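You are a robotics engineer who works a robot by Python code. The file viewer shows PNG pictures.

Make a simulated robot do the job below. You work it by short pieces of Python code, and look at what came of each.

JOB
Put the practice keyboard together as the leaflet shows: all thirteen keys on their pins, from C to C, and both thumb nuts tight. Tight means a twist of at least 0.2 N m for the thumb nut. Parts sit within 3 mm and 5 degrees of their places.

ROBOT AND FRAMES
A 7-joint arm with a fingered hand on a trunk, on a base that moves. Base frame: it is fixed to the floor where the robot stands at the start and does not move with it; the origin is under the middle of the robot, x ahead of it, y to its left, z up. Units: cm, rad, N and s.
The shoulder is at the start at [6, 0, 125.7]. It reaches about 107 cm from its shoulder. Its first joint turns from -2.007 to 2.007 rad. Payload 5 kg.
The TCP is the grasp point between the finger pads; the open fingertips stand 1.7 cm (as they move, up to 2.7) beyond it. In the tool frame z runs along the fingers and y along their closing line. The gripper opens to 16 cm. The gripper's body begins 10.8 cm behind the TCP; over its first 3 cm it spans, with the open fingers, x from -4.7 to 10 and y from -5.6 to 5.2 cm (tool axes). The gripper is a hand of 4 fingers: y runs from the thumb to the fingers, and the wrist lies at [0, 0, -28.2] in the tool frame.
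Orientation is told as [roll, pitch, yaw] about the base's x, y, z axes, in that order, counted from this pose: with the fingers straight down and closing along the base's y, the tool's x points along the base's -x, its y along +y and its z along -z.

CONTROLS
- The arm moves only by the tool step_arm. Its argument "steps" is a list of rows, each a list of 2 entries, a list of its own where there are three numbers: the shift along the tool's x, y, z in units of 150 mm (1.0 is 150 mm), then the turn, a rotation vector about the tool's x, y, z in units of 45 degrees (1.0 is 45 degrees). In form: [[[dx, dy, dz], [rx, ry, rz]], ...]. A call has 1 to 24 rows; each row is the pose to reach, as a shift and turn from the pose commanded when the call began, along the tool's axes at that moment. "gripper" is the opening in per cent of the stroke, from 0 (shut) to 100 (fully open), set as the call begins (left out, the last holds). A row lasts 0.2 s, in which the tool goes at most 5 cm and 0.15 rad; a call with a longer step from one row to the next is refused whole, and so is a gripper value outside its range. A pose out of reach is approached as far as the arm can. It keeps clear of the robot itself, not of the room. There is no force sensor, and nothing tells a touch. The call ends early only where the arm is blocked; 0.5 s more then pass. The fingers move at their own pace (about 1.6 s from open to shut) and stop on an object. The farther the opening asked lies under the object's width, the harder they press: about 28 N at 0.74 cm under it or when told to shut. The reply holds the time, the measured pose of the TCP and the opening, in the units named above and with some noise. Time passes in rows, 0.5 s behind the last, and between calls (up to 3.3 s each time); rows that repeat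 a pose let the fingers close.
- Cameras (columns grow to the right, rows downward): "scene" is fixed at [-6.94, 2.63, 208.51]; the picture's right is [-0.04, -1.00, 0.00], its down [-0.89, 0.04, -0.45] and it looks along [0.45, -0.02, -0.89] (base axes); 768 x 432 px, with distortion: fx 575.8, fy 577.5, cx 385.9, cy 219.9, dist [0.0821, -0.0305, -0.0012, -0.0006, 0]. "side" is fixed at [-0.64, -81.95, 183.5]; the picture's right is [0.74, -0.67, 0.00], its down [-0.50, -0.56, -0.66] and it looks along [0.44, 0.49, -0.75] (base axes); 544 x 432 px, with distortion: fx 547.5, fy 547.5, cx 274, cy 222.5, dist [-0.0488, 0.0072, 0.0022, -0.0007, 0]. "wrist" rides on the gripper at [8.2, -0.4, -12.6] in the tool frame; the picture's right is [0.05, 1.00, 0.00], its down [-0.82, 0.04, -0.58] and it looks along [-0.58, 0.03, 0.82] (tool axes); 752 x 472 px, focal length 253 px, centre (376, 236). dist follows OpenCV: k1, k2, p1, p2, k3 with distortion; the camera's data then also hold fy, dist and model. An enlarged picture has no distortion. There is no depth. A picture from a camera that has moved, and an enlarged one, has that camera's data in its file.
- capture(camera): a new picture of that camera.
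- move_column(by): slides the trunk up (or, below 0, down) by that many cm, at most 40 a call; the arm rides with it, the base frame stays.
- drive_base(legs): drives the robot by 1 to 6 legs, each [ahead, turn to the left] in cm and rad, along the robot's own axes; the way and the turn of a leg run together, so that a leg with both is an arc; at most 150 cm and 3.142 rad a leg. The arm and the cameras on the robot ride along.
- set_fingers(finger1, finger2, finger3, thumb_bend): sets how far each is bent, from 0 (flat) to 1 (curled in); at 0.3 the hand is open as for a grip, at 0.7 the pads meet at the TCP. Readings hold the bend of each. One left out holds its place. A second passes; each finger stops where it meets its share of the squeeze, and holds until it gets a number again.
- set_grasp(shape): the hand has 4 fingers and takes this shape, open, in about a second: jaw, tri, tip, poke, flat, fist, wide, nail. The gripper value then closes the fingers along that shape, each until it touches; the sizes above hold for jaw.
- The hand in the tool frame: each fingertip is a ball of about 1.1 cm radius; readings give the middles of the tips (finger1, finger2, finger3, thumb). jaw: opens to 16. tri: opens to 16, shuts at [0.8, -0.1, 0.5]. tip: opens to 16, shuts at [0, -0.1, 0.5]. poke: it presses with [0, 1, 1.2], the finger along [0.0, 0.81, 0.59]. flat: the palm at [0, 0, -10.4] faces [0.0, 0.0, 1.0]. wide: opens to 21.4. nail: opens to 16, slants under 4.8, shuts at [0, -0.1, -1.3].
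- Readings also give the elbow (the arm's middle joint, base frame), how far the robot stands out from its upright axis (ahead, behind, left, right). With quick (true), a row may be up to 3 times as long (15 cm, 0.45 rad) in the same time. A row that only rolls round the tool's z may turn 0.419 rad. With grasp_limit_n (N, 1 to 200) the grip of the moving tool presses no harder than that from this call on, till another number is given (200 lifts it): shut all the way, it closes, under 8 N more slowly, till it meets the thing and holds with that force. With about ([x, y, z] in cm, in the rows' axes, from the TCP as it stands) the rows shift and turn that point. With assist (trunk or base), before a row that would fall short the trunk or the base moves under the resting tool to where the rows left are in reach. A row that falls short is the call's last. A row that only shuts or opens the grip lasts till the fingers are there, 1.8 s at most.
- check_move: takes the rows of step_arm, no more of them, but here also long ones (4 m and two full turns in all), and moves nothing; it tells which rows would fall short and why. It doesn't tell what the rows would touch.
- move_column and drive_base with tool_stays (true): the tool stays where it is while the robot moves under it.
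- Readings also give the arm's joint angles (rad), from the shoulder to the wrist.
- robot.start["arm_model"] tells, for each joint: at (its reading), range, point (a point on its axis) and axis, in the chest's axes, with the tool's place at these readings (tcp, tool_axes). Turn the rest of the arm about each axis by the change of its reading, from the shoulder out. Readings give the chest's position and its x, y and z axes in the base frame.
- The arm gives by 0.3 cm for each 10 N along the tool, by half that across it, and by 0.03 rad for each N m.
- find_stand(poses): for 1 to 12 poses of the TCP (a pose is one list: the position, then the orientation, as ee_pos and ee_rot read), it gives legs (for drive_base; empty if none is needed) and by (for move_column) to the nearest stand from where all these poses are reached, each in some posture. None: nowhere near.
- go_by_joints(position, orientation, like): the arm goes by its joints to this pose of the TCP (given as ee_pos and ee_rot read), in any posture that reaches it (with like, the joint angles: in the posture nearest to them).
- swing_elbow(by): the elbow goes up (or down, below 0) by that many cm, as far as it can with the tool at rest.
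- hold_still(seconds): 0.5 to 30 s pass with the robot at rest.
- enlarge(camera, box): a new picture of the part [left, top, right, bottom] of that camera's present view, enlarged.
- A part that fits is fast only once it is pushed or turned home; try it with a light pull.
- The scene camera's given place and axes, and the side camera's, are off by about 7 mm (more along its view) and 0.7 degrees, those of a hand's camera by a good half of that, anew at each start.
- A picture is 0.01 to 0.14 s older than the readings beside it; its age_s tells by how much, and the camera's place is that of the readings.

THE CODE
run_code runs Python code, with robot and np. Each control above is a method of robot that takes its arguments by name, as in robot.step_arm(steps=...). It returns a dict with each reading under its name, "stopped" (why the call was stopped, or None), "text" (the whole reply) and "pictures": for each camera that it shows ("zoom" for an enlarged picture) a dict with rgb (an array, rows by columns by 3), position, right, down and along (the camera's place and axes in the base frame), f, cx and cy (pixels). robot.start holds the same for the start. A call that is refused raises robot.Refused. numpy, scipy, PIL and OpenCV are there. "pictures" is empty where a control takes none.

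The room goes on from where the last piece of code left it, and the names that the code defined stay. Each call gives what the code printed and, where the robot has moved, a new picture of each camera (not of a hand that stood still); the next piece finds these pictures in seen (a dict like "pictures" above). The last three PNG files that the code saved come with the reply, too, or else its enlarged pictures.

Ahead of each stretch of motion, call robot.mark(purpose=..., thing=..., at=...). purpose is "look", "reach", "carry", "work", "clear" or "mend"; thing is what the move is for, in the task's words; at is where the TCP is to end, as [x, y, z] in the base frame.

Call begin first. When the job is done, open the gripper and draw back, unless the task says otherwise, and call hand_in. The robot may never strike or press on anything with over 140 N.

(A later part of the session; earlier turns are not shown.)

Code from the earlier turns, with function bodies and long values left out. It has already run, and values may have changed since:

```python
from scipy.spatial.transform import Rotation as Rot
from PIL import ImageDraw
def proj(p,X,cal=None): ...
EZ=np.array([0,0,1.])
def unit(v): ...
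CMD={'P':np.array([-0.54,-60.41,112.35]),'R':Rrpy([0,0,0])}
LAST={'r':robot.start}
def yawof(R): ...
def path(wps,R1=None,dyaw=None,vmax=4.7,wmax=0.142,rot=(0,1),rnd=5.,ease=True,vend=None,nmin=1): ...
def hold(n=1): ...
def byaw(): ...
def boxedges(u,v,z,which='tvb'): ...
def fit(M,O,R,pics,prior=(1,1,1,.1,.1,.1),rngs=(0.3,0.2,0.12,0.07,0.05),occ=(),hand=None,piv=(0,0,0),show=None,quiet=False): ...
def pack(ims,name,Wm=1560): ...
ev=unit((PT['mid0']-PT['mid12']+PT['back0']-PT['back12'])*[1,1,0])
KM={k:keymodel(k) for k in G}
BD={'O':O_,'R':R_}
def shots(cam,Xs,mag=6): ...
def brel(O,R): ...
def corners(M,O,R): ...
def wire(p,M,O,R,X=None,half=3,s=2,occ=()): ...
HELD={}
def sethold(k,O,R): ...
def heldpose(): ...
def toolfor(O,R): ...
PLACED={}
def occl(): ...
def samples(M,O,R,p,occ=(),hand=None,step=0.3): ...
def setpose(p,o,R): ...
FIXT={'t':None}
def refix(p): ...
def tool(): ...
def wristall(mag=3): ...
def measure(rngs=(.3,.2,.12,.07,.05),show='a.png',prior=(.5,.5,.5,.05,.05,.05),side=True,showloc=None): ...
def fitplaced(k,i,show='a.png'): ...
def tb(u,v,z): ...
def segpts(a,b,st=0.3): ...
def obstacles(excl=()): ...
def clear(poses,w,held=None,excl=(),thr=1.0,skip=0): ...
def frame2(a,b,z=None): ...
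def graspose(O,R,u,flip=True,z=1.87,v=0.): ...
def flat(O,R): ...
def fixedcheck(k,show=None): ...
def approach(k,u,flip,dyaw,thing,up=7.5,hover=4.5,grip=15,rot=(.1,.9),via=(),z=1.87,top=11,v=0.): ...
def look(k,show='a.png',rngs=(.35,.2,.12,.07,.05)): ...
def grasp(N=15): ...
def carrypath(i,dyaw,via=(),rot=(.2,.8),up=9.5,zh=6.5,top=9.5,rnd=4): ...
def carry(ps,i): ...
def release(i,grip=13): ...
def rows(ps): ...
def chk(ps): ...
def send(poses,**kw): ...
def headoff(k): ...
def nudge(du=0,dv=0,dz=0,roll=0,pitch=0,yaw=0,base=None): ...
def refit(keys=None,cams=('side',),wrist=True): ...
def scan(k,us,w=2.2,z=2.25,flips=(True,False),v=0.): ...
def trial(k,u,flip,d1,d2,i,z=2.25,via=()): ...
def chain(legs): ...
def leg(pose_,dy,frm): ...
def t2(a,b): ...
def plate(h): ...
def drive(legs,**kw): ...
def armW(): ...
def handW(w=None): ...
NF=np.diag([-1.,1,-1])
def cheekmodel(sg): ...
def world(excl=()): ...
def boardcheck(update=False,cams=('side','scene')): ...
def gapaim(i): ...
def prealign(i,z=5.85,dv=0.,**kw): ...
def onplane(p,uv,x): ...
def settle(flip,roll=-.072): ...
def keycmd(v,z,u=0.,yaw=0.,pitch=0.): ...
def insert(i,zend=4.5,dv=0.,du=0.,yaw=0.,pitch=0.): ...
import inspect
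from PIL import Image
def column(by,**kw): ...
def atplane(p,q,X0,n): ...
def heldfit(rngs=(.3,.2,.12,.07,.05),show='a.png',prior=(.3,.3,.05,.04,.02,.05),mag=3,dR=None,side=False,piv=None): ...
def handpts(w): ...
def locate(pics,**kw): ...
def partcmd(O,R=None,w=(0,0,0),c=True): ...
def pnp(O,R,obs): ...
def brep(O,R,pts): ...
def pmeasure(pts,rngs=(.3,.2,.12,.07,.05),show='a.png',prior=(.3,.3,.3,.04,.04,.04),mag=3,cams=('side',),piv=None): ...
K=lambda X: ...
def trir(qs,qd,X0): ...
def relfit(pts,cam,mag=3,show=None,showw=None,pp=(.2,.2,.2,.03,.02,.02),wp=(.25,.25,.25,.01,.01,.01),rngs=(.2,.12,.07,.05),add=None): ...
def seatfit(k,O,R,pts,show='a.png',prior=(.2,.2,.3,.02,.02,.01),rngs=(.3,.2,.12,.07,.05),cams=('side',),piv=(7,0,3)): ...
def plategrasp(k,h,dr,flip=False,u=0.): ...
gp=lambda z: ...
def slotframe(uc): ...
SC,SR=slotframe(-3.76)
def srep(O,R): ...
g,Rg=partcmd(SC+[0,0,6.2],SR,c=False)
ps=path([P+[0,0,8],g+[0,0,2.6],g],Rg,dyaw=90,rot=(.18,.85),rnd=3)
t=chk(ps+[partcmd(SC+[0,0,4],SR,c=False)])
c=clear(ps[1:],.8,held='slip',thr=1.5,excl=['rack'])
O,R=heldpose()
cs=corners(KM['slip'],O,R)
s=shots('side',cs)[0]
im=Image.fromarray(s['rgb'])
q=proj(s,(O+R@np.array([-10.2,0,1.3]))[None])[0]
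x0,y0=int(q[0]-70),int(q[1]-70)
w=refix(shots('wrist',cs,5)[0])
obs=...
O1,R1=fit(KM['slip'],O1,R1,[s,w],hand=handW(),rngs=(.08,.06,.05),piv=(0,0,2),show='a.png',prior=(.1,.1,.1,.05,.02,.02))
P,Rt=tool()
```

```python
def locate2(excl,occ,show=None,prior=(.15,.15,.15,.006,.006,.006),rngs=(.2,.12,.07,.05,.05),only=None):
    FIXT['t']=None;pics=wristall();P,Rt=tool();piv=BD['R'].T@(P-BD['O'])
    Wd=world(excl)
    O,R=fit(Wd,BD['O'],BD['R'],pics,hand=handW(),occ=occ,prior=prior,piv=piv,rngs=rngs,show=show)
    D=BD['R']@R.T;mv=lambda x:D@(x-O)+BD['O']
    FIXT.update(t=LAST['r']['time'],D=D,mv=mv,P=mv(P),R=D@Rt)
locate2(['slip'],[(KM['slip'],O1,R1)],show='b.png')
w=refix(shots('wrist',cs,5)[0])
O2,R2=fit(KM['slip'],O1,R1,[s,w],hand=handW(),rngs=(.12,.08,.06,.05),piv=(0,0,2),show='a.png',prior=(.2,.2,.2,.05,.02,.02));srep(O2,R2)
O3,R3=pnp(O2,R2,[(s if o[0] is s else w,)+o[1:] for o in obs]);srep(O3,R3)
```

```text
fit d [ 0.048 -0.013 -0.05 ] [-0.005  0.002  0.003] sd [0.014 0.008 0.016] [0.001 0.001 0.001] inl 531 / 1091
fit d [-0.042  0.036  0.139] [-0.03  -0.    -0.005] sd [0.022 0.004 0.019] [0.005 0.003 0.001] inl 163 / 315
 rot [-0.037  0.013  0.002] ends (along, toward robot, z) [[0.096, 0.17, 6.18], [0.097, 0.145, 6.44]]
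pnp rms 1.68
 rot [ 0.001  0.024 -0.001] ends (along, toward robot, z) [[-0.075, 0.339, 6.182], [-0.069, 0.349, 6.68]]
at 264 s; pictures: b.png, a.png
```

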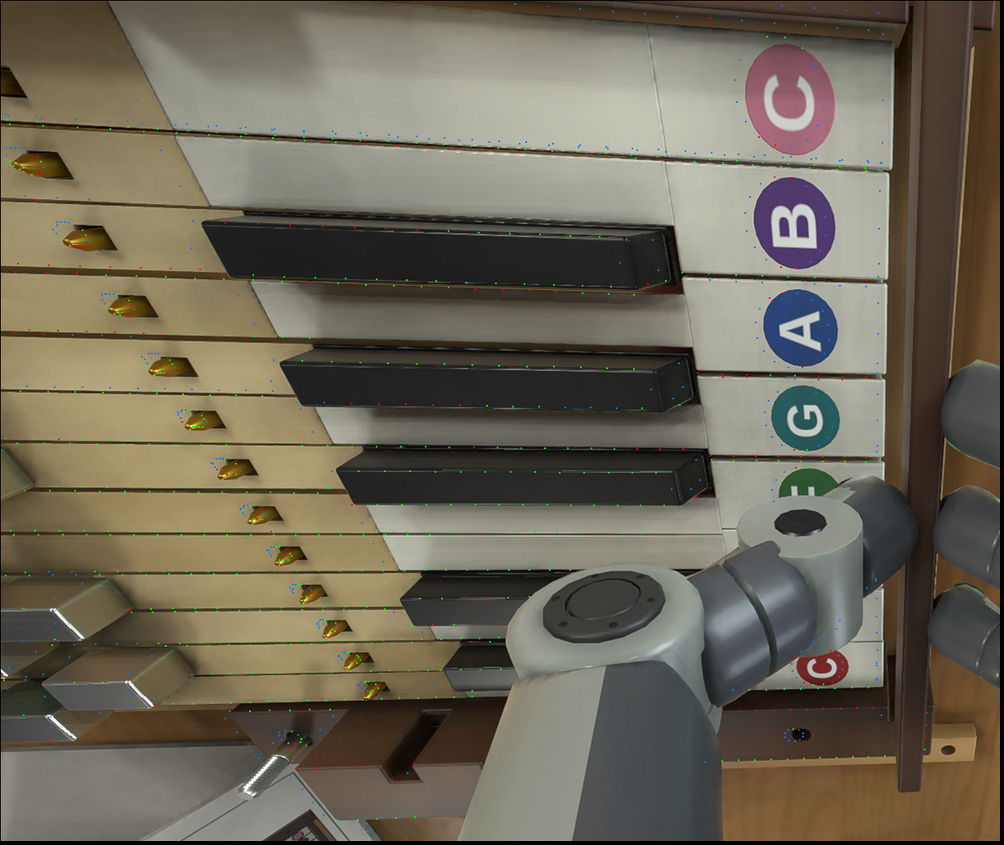

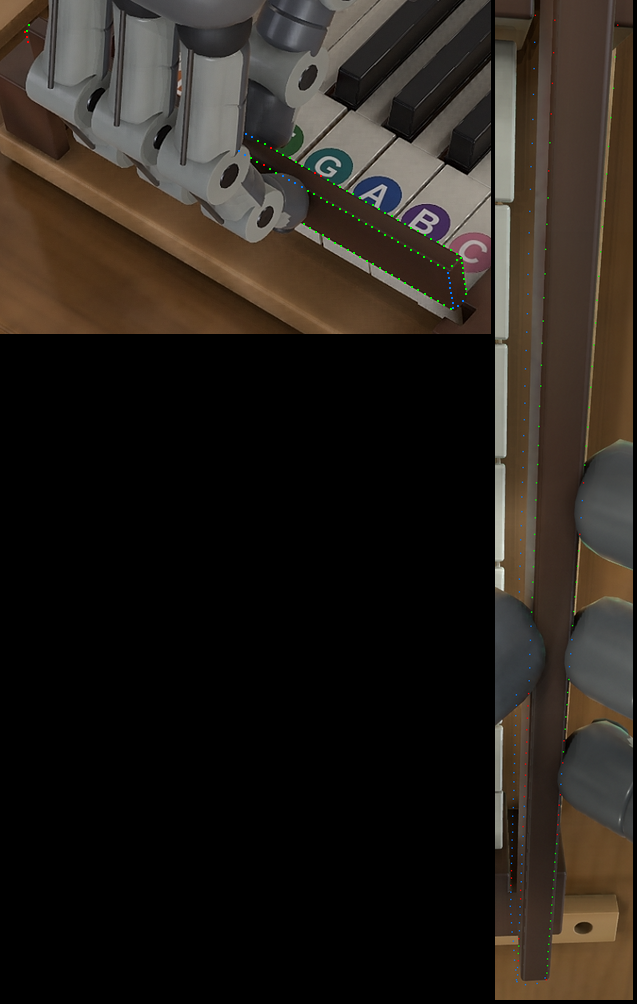

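```python
import io,contextlib,re
BIAS={'d':np.zeros(3)}
def locate(pics,occ=(),excl=(),show=None,quiet=False,rngs=(.25,.15,.1,.07,.05),starts=None):
    FIXT['t']=None;P,Rt=tool();piv=BD['R'].T@(P-BD['O']);Wd=world(excl);hd=handW();res=[]
    for d in (starts if starts is not None else [BIAS['d']]):
        b=io.StringIO()
        try:
            with contextlib.redirect_stdout(b): O,R=fit(Wd,BD['O']+BD['R']@np.array(d,float),BD['R'],pics,hand=hd,occ=[(M_,O_+BD['R']@np.array(d,float)*(M_ is not KM.get(HELD.get('k'))),R_) for M_,O_,R_ in occ],prior=(.1,.1,.1,.004,.004,.004),piv=piv,rngs=rngs,show=show if starts is None else None)
        except ValueError: print('no landmarks');continue
        n=int(re.search(r'inl (\d+)',b.getvalue()).group(1));tot=BD['R'].T@(O+R@piv-P);res.append((n,O,R,tot));print('start',np.round(d,2),'total',tot.round(3),b.getvalue().strip()[5:].split('sd')[0].split(']',1)[1],'inl',b.getvalue().split('inl')[1].strip())
    if not res: O,R=BD['O']+BD['R']@BIAS['d'],BD['R']
    else:
        n,O,R,tot=max(res,key=lambda r:r[0])
        if n>400: BIAS['d']=tot*(1 if starts is not None else .5)+BIAS['d']*(0 if starts is not None else .5)
    D=BD['R']@R.T;mv=lambda x:D@(x-O)+BD['O']
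    FIXT.update(t=LAST['r']['time'],D=D,mv=mv,P=mv(P),R=D@Rt)
    for p in pics: refix(p)
FIXT['t']=None;wa=wristall();locate(wa,occ=[(KM['slip'],O1,R1)],excl=['slip'],starts=[(-.45,0,0),(-.3,0,0),(-.15,0,0),(.2,0,0)]);print(BIAS)
FIXT['t']=None;wa=wristall();locate(wa,occ=[(KM['slip'],O1,R1)],excl=['slip'],show='b.png')
w=refix(shots('wrist',cs,5)[0])
O3,R3=pnp(O2,R2,[(s if o[0] is s else w,)+o[1:] for o in obs]);srep(O3,R3)
O2,R2=fit(KM['slip'],O3,R3,[s,w],hand=handW(),rngs=(.1,.08,.06,.05),piv=(0,0,2),show='a.png',prior=(.2,.2,.2,.05,.02,.02));srep(O2,R2)
```

```text
start [-0.45  0.    0.  ] total [-0.198  0.063 -0.224]  [0.002 0.    0.002]  inl 741 / 1129
start [-0.3  0.   0. ] total [-0.192  0.059 -0.224]  [0.002 0.    0.002]  inl 747 / 1129
start [-0.15  0.    0.  ] total [-0.165 -0.03  -0.093]  [-0.001  0.004  0.006]  inl 703 / 1118
start [0.2 0.  0. ] total [ 0.267 -0.021 -0.043]  [-0.005  0.002  0.004]  inl 487 / 1082
{'d': array([-0.192,  0.059, -0.224])}
start [-0.19  0.06 -0.22] total [-0.192  0.06  -0.231]  [0.002 0.    0.002]  inl 746 / 1129
pnp rms 0.78
 rot [-0.     0.009  0.002] ends (along, toward robot, z) [[0.174, 0.148, 6.062], [0.175, 0.101, 6.236]]
fit d [ 0.074 -0.051 -0.126] [-0.006 -0.007  0.004] sd [0.018 0.002 0.012] [0.002 0.002 0.   ] inl 251 / 326
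 rot [-0.007  0.001  0.007] ends (along, toward robot, z) [[0.263, 0.129, 6.011], [0.263, -0.007, 6.033]]
at 264 s; pictures: b.png, a.png
```

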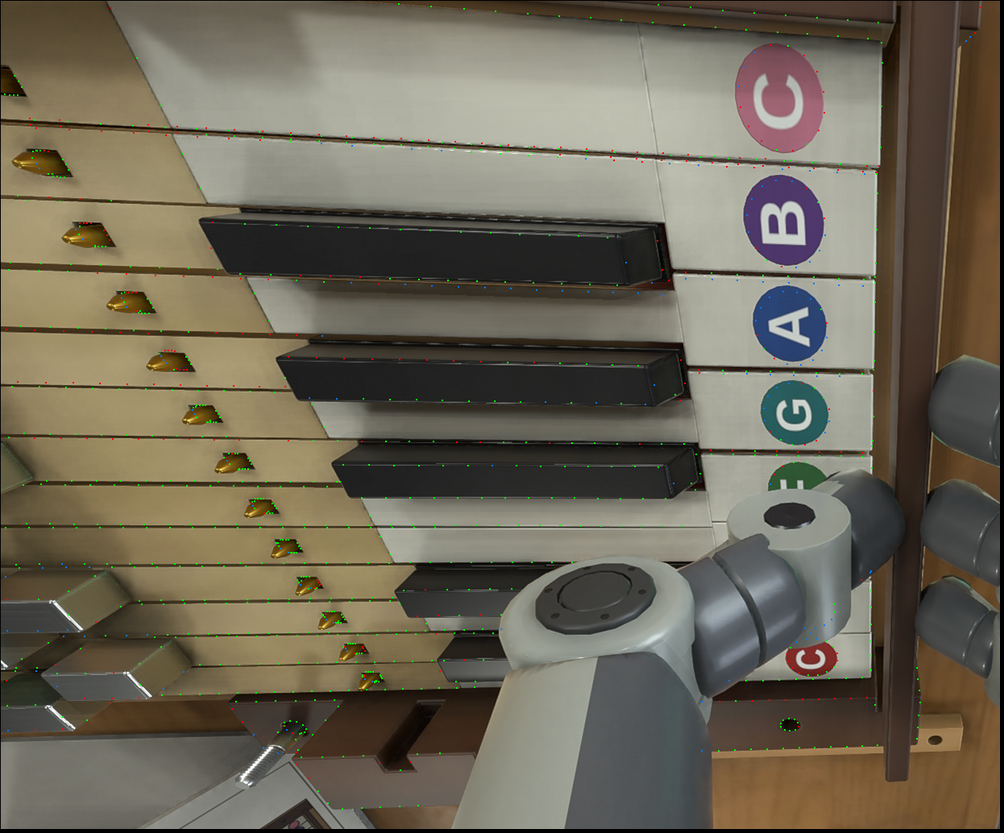

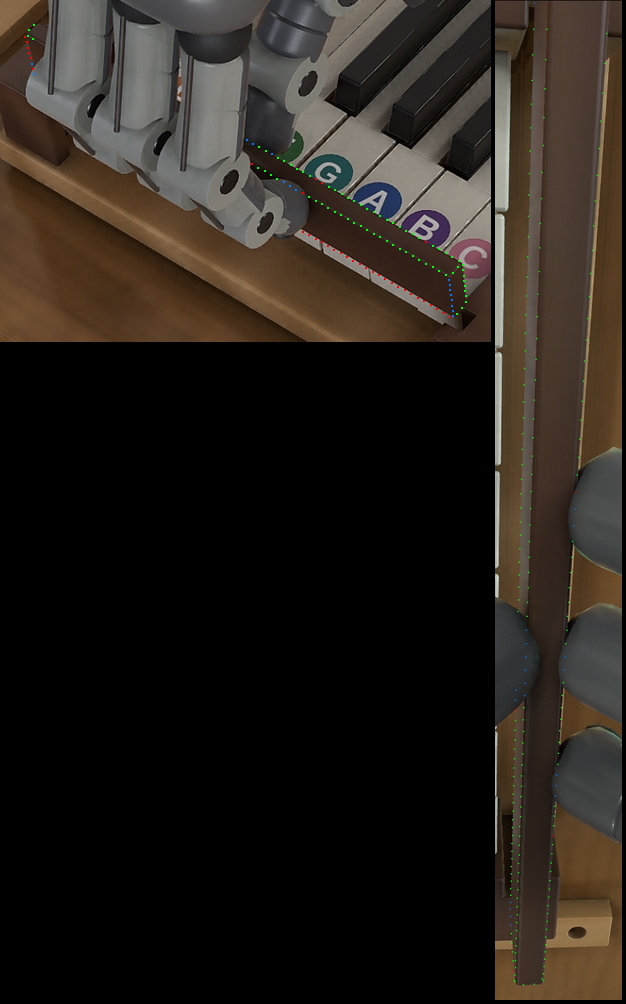

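```python
def drawon(p,segs,box,m,gain=1.8):
    x0,y0,x1,y1=[int(b) for b in box];im=Image.fromarray(np.clip(p['rgb'].astype(float)*gain,0,255).astype(np.uint8)).crop([x0,y0,x1,y1]).resize(((x1-x0)*m,(y1-y0)*m),Image.BICUBIC);d=ImageDraw.Draw(im)
    for a,b,c in segs:
        n=max(2,int(np.linalg.norm(np.array(a)-b)/.08));q=(proj(p,np.linspace(a,b,n))-[x0,y0])*m
        for x,y in q:d.rectangle([x-.6,y-.6,x+.6,y+.6],fill=c)
    return im
def slotsegs(u0,u1,h):
    S=[]
    for k,sg in(('cL',-1),('cR',1)):
        O,R=PLACED[k];pts=[(u0-.7,1.37*sg),(u0,1.37*sg),(u0,.59*sg),(u1,.59*sg),(u1,1.37*sg),(u1+1,1.37*sg)]
        S+=[(O+R@np.r_[a,h],O+R@np.r_[b,h],(0,255,0)) for a,b in zip(pts[:-1],pts[1:])]
    return S
def boxsegs(O,R,b,c=(0,200,255)):
    import itertools
    V=[np.array(v) for v in itertools.product(*b)];return [(O+R@a,O+R@b_,c) for a,b_ in itertools.combinations(V,2) if (a!=b_).sum()==1]
sg=slotsegs(-4.25,-3.27,3.76)+boxsegs(O2,R2,KM['slip']['B'][0])
ims=[drawon(w,sg,(270,0,520,160),3),drawon(w,sg,(240,1380,400,1640),3),drawon(s,sg,(440,280,530,400),6),drawon(s,sg,(10,40,110,130),6)]
pack(ims,'a.png')
```

```text
at 264 s; pictures: a.png
```

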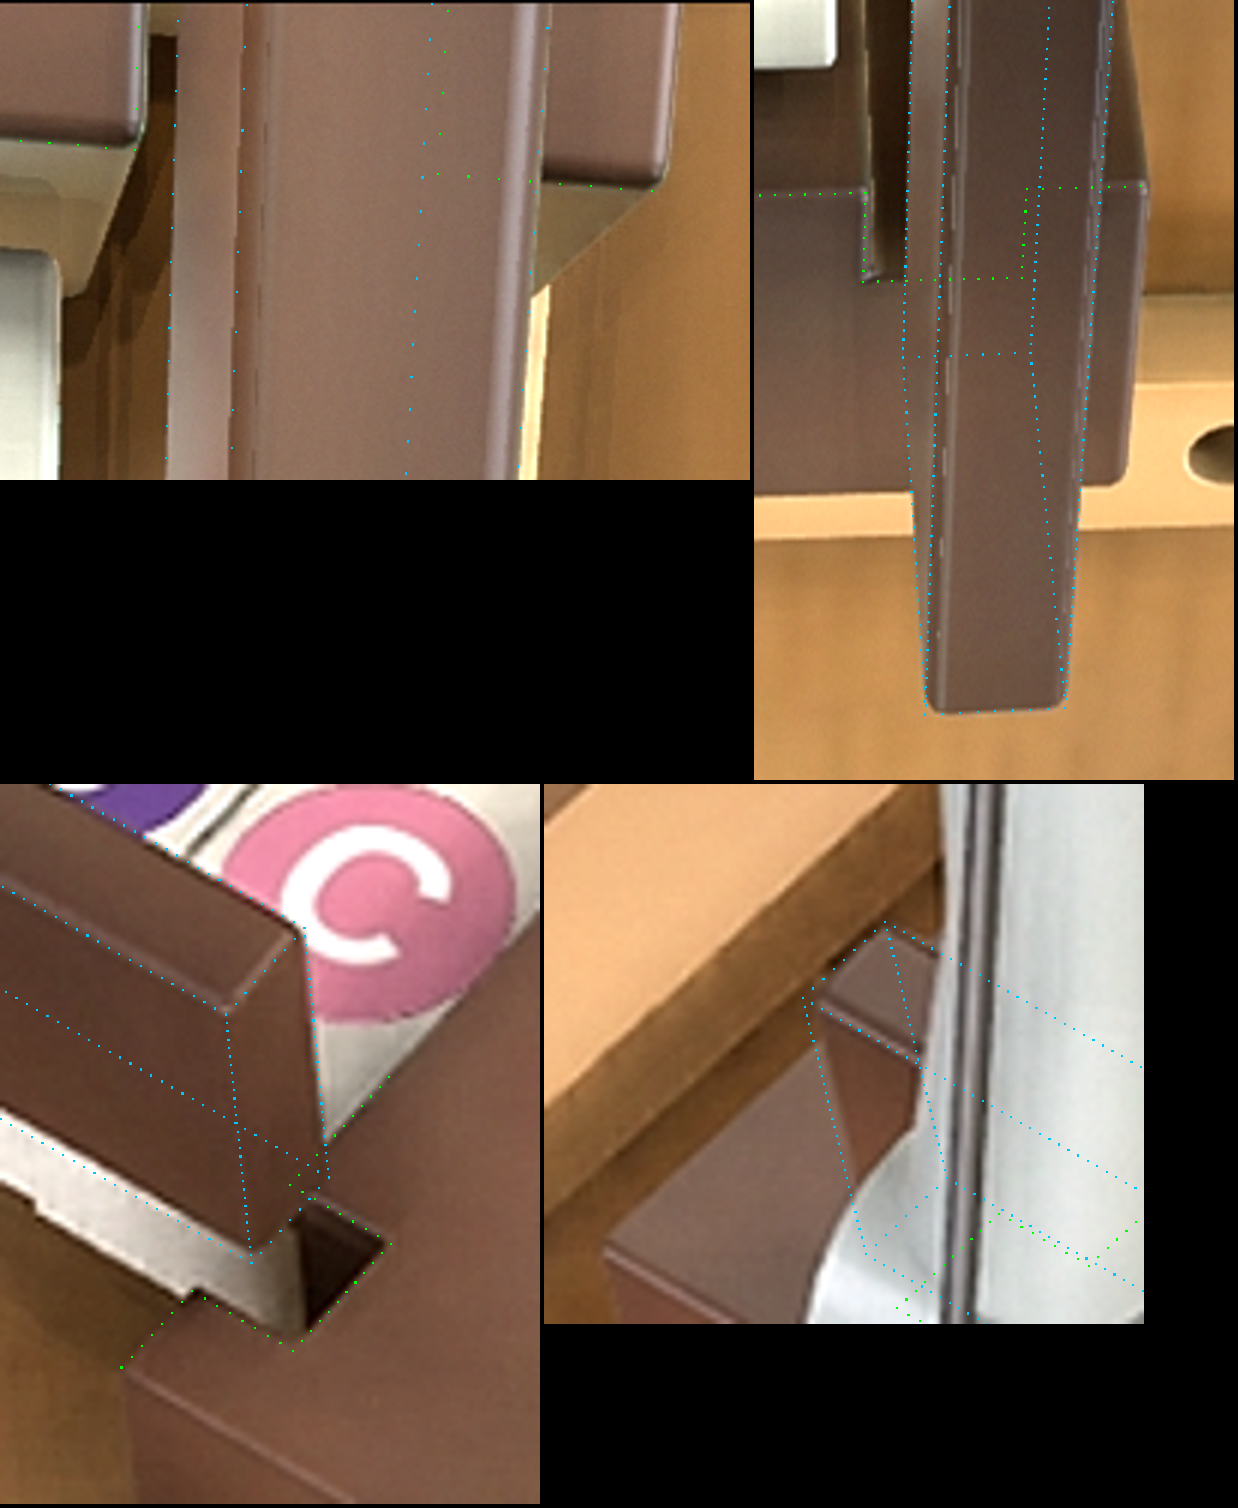

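```python
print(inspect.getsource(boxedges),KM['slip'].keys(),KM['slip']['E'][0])
def plate(L,T,H):
    b=((-L/2,L/2),(-T/2,T/2),(0,H));M=dict(KM['slip']);M['B']=[b];M['E']=boxedges(*b);return M
try:
    Mn=plate(20.35,.77,2.49);print(Mn['E'][0]);assert len(Mn['E'])==12;KM['slip']=Mn
    O2,R2=fit(KM['slip'],O2+[0,0,.06],R2,[s,w],hand=handW(),rngs=(.08,.06,.05),piv=(0,0,2),show='a.png',prior=(.2,.2,.2,.05,.02,.02));srep(O2,R2);sethold('slip',O2,R2)
    P1,R1c=partcmd(SC+SR@np.array([0,.01,5.8]),SR);print(BD['R'].T@(P1-CMD['P']));send(path([P1],R1c,nmin=2))
    O,R=pmeasure([(0,0,0)],rngs=(.12,.08,.06,.05),prior=(.03,.03,.03,.01,.005,.005),mag=5);srep(O,R);print(HELD['o'])
except AssertionError: pass
```

```text
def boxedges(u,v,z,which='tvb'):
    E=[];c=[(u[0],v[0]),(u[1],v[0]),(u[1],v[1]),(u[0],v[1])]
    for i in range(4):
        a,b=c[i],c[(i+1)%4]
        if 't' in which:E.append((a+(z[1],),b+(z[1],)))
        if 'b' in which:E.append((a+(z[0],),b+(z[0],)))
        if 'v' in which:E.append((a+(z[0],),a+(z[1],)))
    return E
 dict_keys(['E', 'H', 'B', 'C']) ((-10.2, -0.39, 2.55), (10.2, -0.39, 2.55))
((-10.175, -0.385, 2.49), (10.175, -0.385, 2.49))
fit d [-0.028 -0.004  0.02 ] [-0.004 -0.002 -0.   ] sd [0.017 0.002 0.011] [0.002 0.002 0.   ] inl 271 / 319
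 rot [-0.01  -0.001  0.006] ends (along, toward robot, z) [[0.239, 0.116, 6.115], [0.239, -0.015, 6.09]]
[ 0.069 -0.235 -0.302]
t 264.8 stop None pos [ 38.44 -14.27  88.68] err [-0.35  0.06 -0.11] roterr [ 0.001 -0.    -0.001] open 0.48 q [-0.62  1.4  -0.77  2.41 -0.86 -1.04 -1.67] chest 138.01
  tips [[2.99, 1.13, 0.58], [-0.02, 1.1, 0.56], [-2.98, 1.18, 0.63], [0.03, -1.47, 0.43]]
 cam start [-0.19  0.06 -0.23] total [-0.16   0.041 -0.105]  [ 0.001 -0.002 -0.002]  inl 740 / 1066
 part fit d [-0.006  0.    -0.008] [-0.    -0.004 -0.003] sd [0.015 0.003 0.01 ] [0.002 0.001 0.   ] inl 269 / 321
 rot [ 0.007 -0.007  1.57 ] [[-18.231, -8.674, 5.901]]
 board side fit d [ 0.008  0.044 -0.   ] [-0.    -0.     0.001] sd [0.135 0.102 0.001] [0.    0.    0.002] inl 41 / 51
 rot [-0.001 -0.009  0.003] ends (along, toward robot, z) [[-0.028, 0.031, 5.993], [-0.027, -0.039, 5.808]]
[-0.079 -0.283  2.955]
at 265 s; pictures: scene, wrist, side, a.png
```

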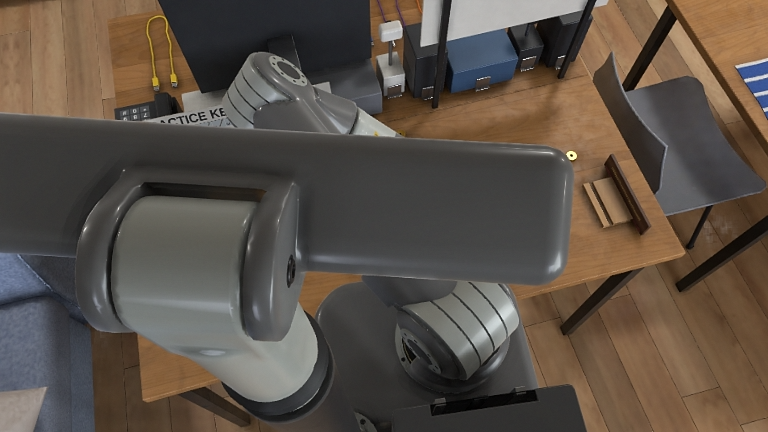

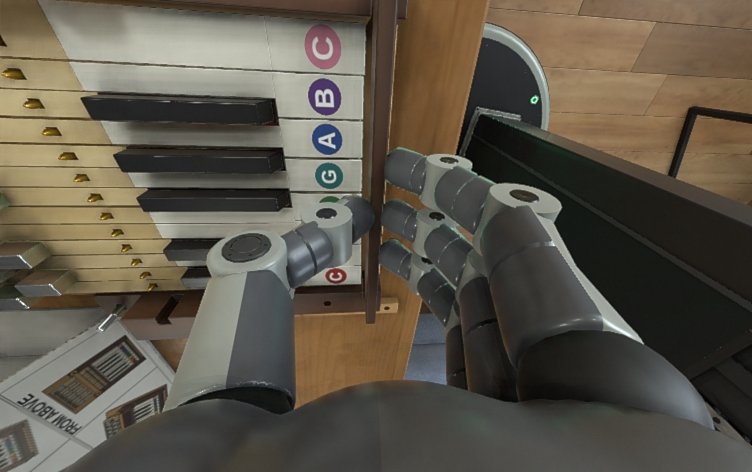

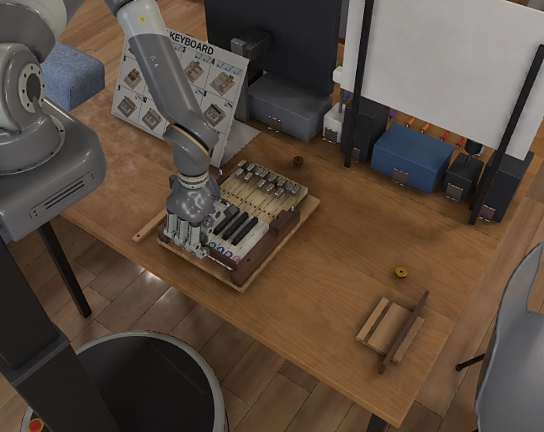

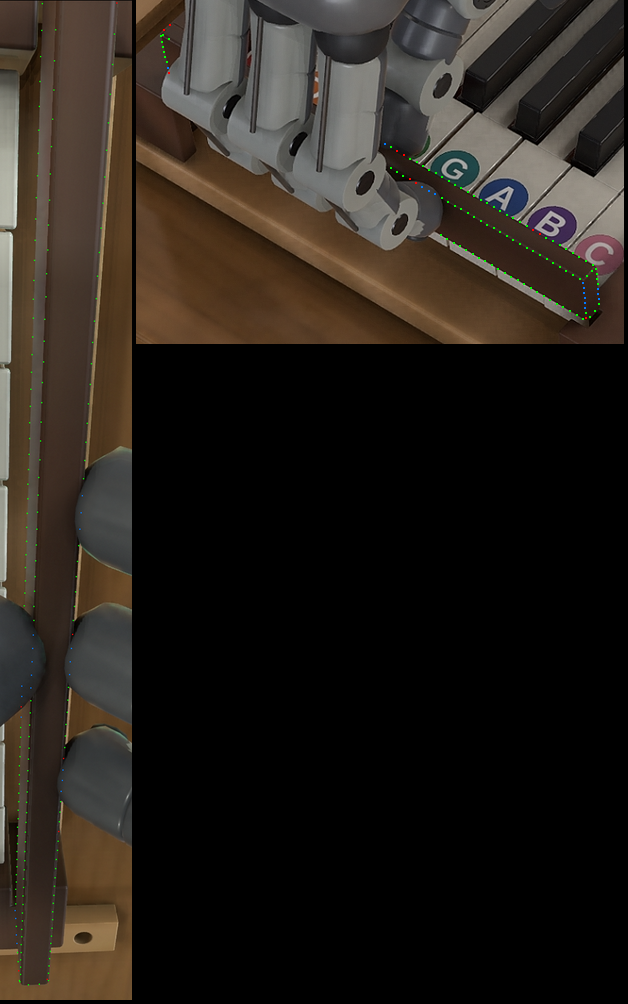

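```python
ps=[nudge(-.01,0.01,dz,yaw=-.002,roll=-.003) for dz in(-.25,-.55,-.85)];send(ps)
O,R=pmeasure([(0,0,0)],rngs=(.2,.12,.08,.06,.05),prior=(.05,.05,.1,.02,.03,.01),mag=5);srep(O,R);print(HELD['o'])
for dz in(-.9,-1.0,-1.1): clear([nudge(0,0,dz)],1.9,excl=['slip'],thr=.6)
```

```text
t 265.7 stop None pos [ 38.65 -14.36  87.96] err [-0.12 -0.04  0.03] roterr [-0.006  0.002 -0.003] open 0.47 q [-0.62  1.41 -0.76  2.39 -0.84 -1.03 -1.67] chest 138.01
  tips [[2.99, 1.13, 0.58], [-0.02, 1.1, 0.56], [-2.98, 1.18, 0.63], [0.03, -1.47, 0.43]]
 cam start [-0.18  0.05 -0.17] total [-0.262 -0.023 -0.033]  [ 0.001 -0.002 -0.001]  inl 580 / 1028
 part fit d [ 0.007 -0.001 -0.088] [ 0.002 -0.013 -0.003] sd [0.029 0.005 0.031] [0.002 0.004 0.001] inl 196 / 304
 rot [ 0.015 -0.007  1.562] [[-17.956, -8.727, 5.023]]
 board side fit d [ 0.085  0.095 -0.   ] [-0.    -0.     0.002] sd [0.127 0.095 0.001] [0.    0.    0.002] inl 50 / 55
 rot [ 0.005 -0.014 -0.005] ends (along, toward robot, z) [[-0.081, -0.326, 5.166], [-0.078, -0.232, 4.88]]
[-0.125 -0.285  3.042]
clearance {('G', 'hand'): (0.15, 1)}
clearance {('G', 'hand'): (0.05, 1)}
clearance {('G', 'hand'): (-0.05, 1)}
at 266 s; pictures: scene, wrist, side, a.png
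```

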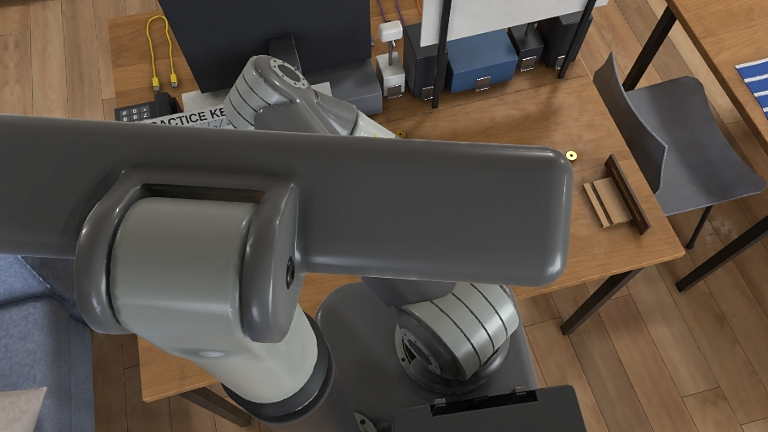

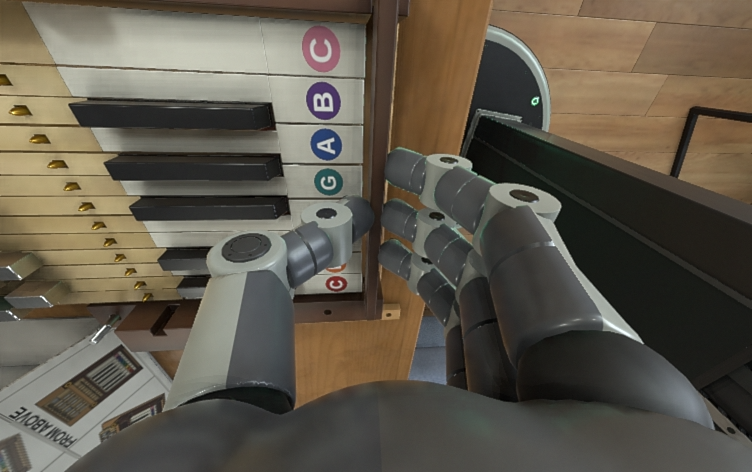

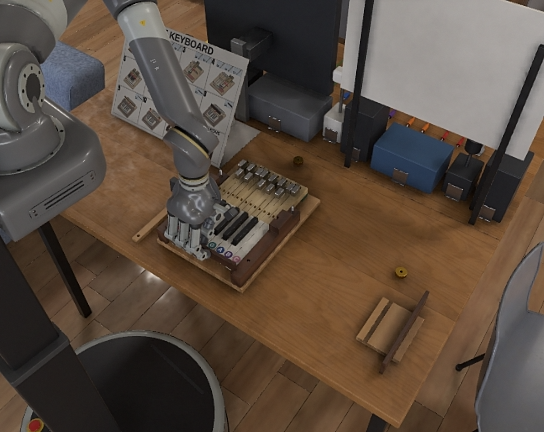

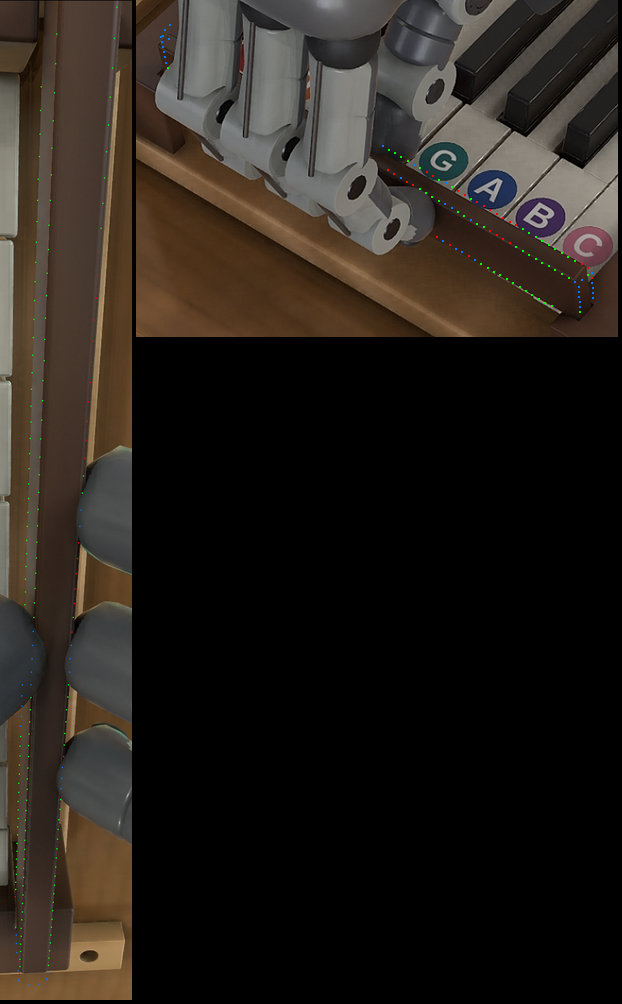

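```python
STARTS=[(a,0.03,b) for a in(-.3,-.1,.1) for b in(-.15,)]+[(0,0,0.05)]
def plateview(k,u0,u1,h,starts=STARTS,o=None,rngs=(.15,.1,.06,.05),prior=(.05,.05,.1,.02,.03,.01)):
    M=KM[k];FIXT['t']=None;O,R=heldpose();wa=wristall();locate(wa,occ=[(M,O,R)],excl=[k],starts=starts)
    if o is not None: HELD['o'],HELD['R']=o
    O,R=heldpose();cs=corners(M,O,R);w=refix(shots('wrist',cs,5)[0]);s=shots('side',cs+[x-[0,0,1.5] for x in cs])[0]
    O,R=fit(M,O,R,[s,w],hand=handW(),rngs=rngs,piv=(0,0,M['B'][0][2][1]-.5),prior=prior,occ=occl());srep(O,R);sethold(k,O,R);print(HELD['o'])
    sg=slotsegs(u0,u1,h)+boxsegs(O,R,M['B'][0]);ims=[]
    for p,m,hw,hh in((w,3,110,120),(s,6,45,60)):
        for x in(-10.2,10.2):
            q=proj(p,(O+R@np.array([x*.97,0,.8]))[None])[0];q=np.clip(q,[hw,hh],np.array(p['rgb'].shape[1::-1])-[hw,hh]);ims.append(drawon(p,sg,(q[0]-hw,q[1]-hh,q[0]+hw,q[1]+hh),m))
    pack(ims,'a.png');return O,R
HELD['R']=Rot.from_rotvec([0,0,0]).as_matrix()@HELD['R']
Rh=(NF.T@Rot.from_rotvec([-.085,-.003,.011]).as_matrix())
O,R=plateview('slip',-4.25,-3.27,3.76,o=(np.array([-.079,-.283,2.955]),Rh))
```

```text
start [-0.3   0.03 -0.15] total [-0.318 -0.029 -0.03 ]  [ 0.001 -0.001 -0.   ]  inl 530 / 1023
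start [-0.1   0.03 -0.15] total [-0.003 -0.031 -0.025]  [ 0.001 -0.001  0.   ]  inl 695 / 1028
start [ 0.1   0.03 -0.15] total [ 0.004 -0.035 -0.024]  [ 0.001 -0.     0.001]  inl 693 / 1029
start [0.   0.   0.05] total [ 0.007 -0.037 -0.017]  [0.001 0.    0.001]  inl 693 / 1028
fit d [-0.011  0.004 -0.014] [-0.002  0.024 -0.001] sd [0.019 0.003 0.013] [0.002 0.002 0.   ] inl 249 / 300
 rot [ 0.002  0.03  -0.002] ends (along, toward robot, z) [[-0.18, -0.047, 4.785], [-0.171, -0.011, 5.395]]
[-0.021 -0.285  2.968]
at 266 s; pictures: a.png
```

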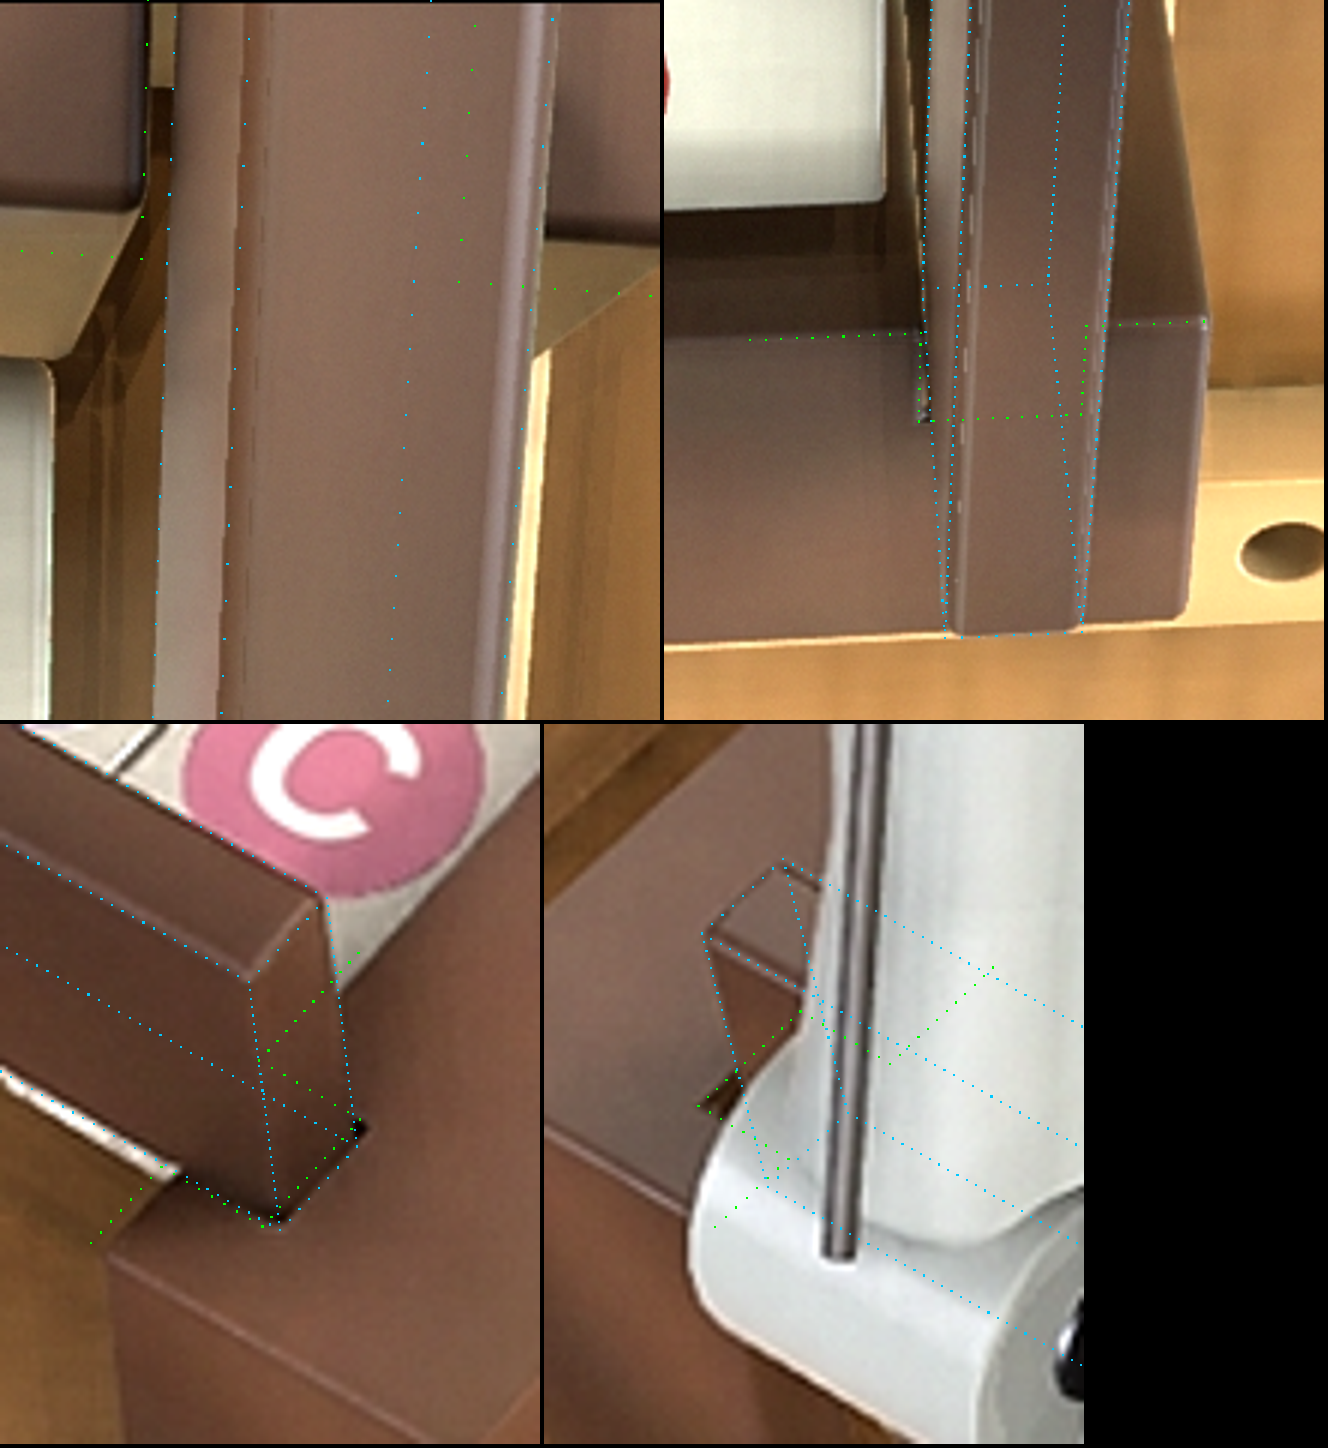

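```python
robot.mark(purpose='mend',thing='key slip',at=list(CMD['P']+ev*.18-[0,0,.15]))
ps=[nudge(0,.18,0),nudge(0,.18,-.15)];send(ps)
O,R=plateview('slip',-4.25,-3.27,3.76,rngs=(.3,.2,.1,.06,.05))
for dz in(-.7,-.8,-.9): clear([nudge(0,0,dz)],1.9,excl=['slip'],thr=.6)
```

```text
t 266.4 stop None pos [ 38.51 -14.18  87.49] err [-0.22 -0.04 -0.29] roterr [-0.002  0.001 -0.005] open 0.47 q [-0.62  1.41 -0.75  2.39 -0.83 -1.02 -1.67] chest 138.01
  tips [[2.99, 1.13, 0.58], [-0.02, 1.1, 0.56], [-2.98, 1.18, 0.63], [0.03, -1.47, 0.43]]
start [-0.3   0.03 -0.15] total [-0.271  0.036 -0.225]  [ 0.002 -0.002 -0.002]  inl 542 / 1013
start [-0.1   0.03 -0.15] total [-0.053  0.018 -0.222]  [ 0.003 -0.     0.   ]  inl 671 / 1013
start [ 0.1   0.03 -0.15] total [-0.05   0.017 -0.22 ]  [ 0.003 -0.     0.   ]  inl 673 / 1014
start [0.   0.   0.05] total [-0.041 -0.064 -0.074]  [-0.006 -0.003  0.004]  inl 462 / 981
fit d [-0.031 -0.006  0.05 ] [ 0.002 -0.01  -0.   ] sd [0.019 0.002 0.013] [0.002 0.002 0.   ] inl 250 / 299
 rot [ 0.001  0.02  -0.004] ends (along, toward robot, z) [[-0.032, -0.024, 4.664], [-0.028, 0.053, 5.069]]
[-0.011 -0.283  2.918]
clearance {('G', 'hand'): (0.19, 1)}
clearance {('G', 'hand'): (0.09, 1)}
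clearance {('G', 'hand'): (-0.01, 1)}
at 266 s; pictures: scene, wrist, side, a.png
```

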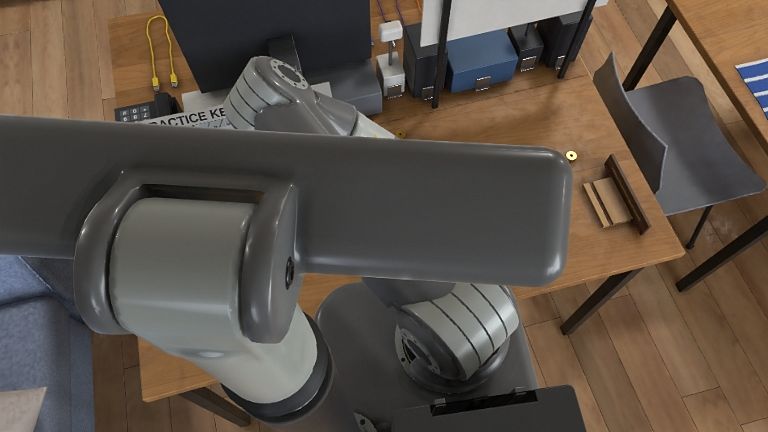

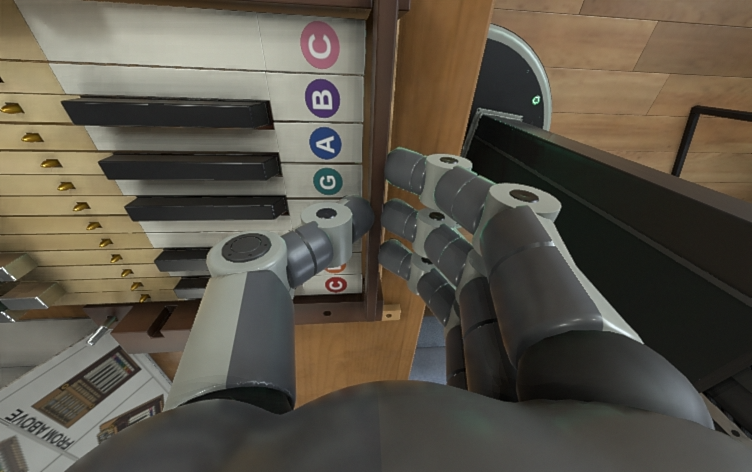

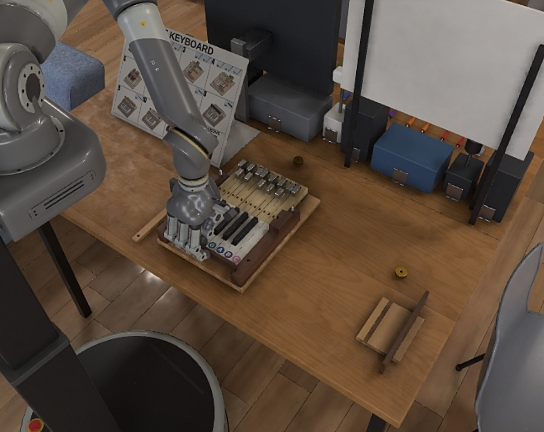

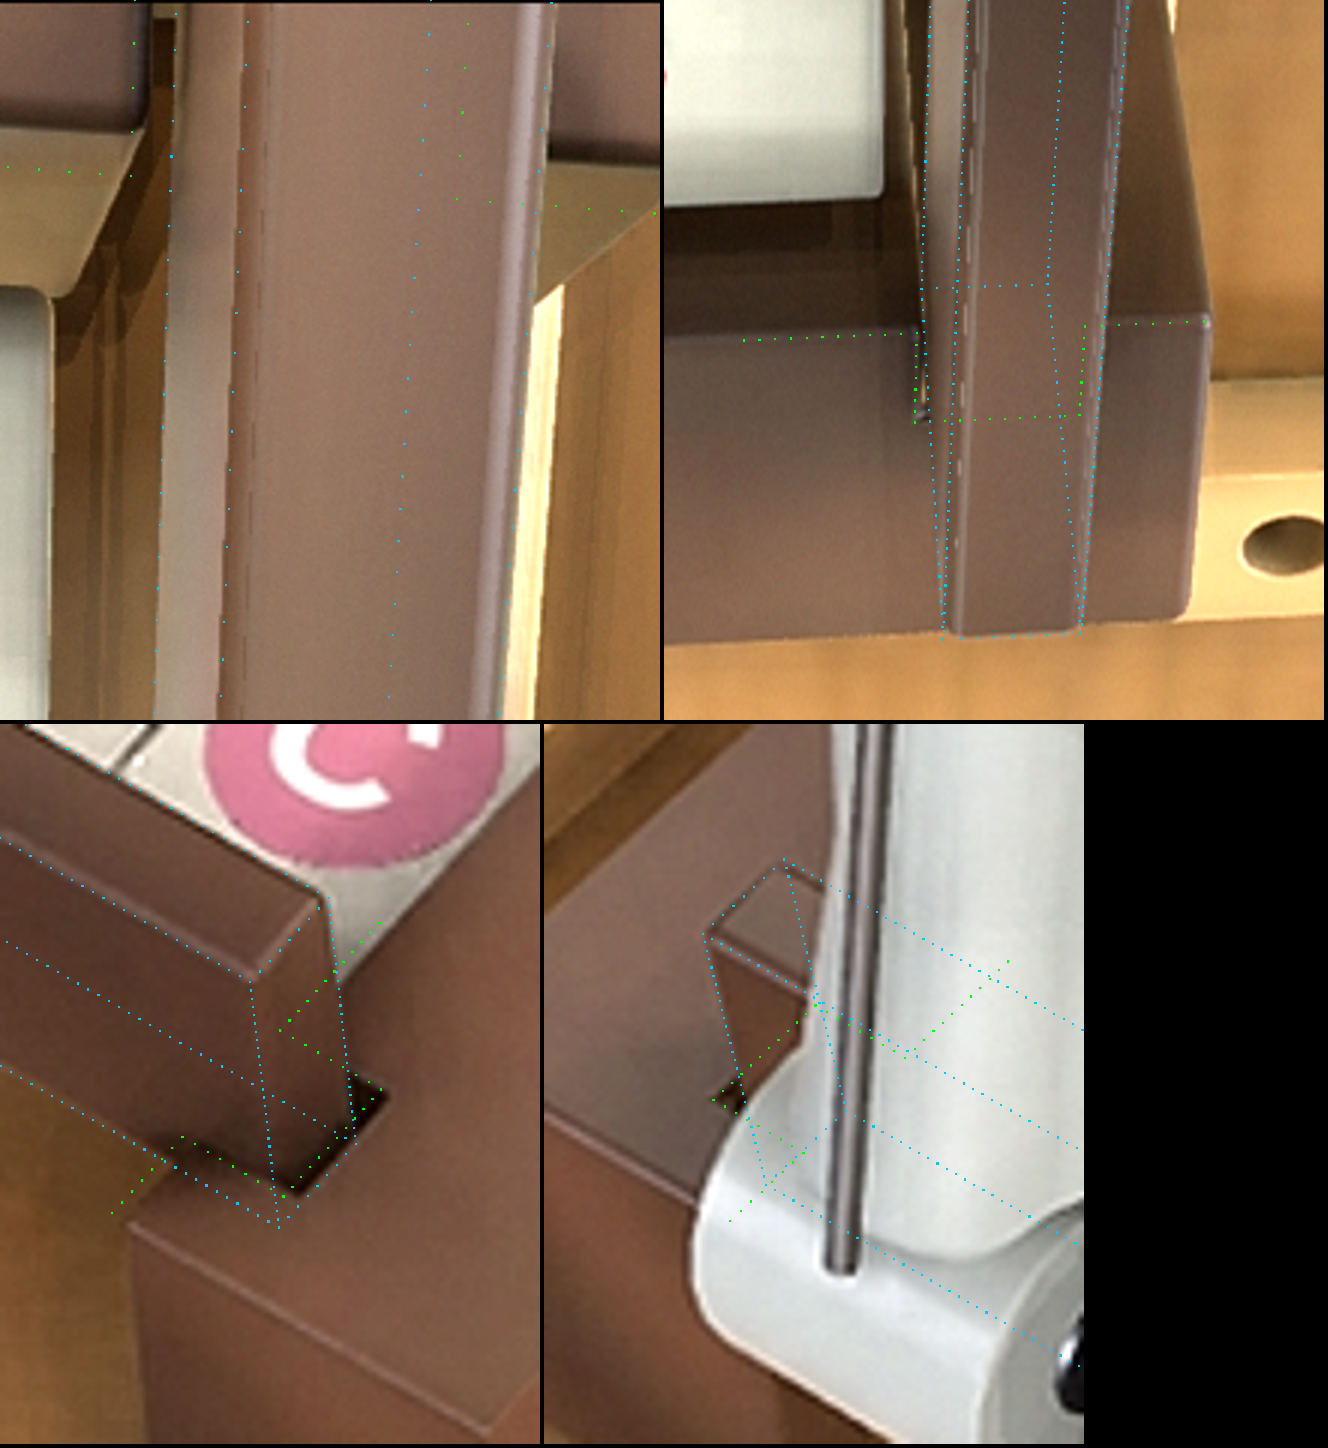

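```python
robot.mark(purpose='carry',thing='key slip',at=list(CMD['P']-[0,0,.7]))
ps=[nudge(0,-.02,-.35,roll=.008),nudge(0,-.04,-.7,roll=.016)];send(ps)
robot.mark(purpose='clear',thing='key slip',at=list(CMD['P']+[0,0,6]));send(hold(1),gripper=11)
O,R=seatfit('slip',SC+[0,0,1.78],SR,[(0,0,0)],prior=(.1,.1,.4,.04,.02,.01),piv=(0,0,2.4));srep(O,R)
s=shots('side',corners(KM['slip'],O,R))[0];Image.fromarray(s['rgb']).resize((1088,870)).save('b.png')
```

```text
t 267.1 stop None pos [ 38.54 -14.09  86.89] err [-0.2   0.09 -0.19] roterr [-0.003 -0.002 -0.004] open 0.47 q [-0.6   1.43 -0.74  2.38 -0.82 -1.04 -1.68] chest 138.01
  tips [[2.99, 1.13, 0.58], [-0.02, 1.1, 0.56], [-2.98, 1.18, 0.63], [0.03, -1.47, 0.43]]
t 268.4 stop None pos [ 38.57 -14.13  86.91] err [-0.17  0.05 -0.17] roterr [-0.004 -0.003 -0.004] open 1.66 q [-0.6   1.43 -0.74  2.38 -0.82 -1.04 -1.68] chest 138.01
  tips [[2.95, 2.0, 0.69], [-0.02, 1.95, 0.71], [-3.0, 1.9, 0.66], [-0.02, -2.11, 0.41]]
 cam start [-0.05  0.02 -0.22] total [ 0.011  0.03  -0.083]  [0.005 0.002 0.004]  inl 572 / 939
fit d [0.    0.006 0.018] [-0.002 -0.005 -0.001] sd [0.1   0.005 0.033] [0.003 0.006 0.001] inl 149 / 253
 rot [ 0.003 -0.006  1.566] [[-18.237, -8.633, 1.798]]
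 rot [-0.002 -0.005 -0.001] ends (along, toward robot, z) [[0.013, -0.004, 1.853], [0.013, 0.007, 1.744]]
at 268 s; pictures: scene, wrist, side, a.png, b.png
```

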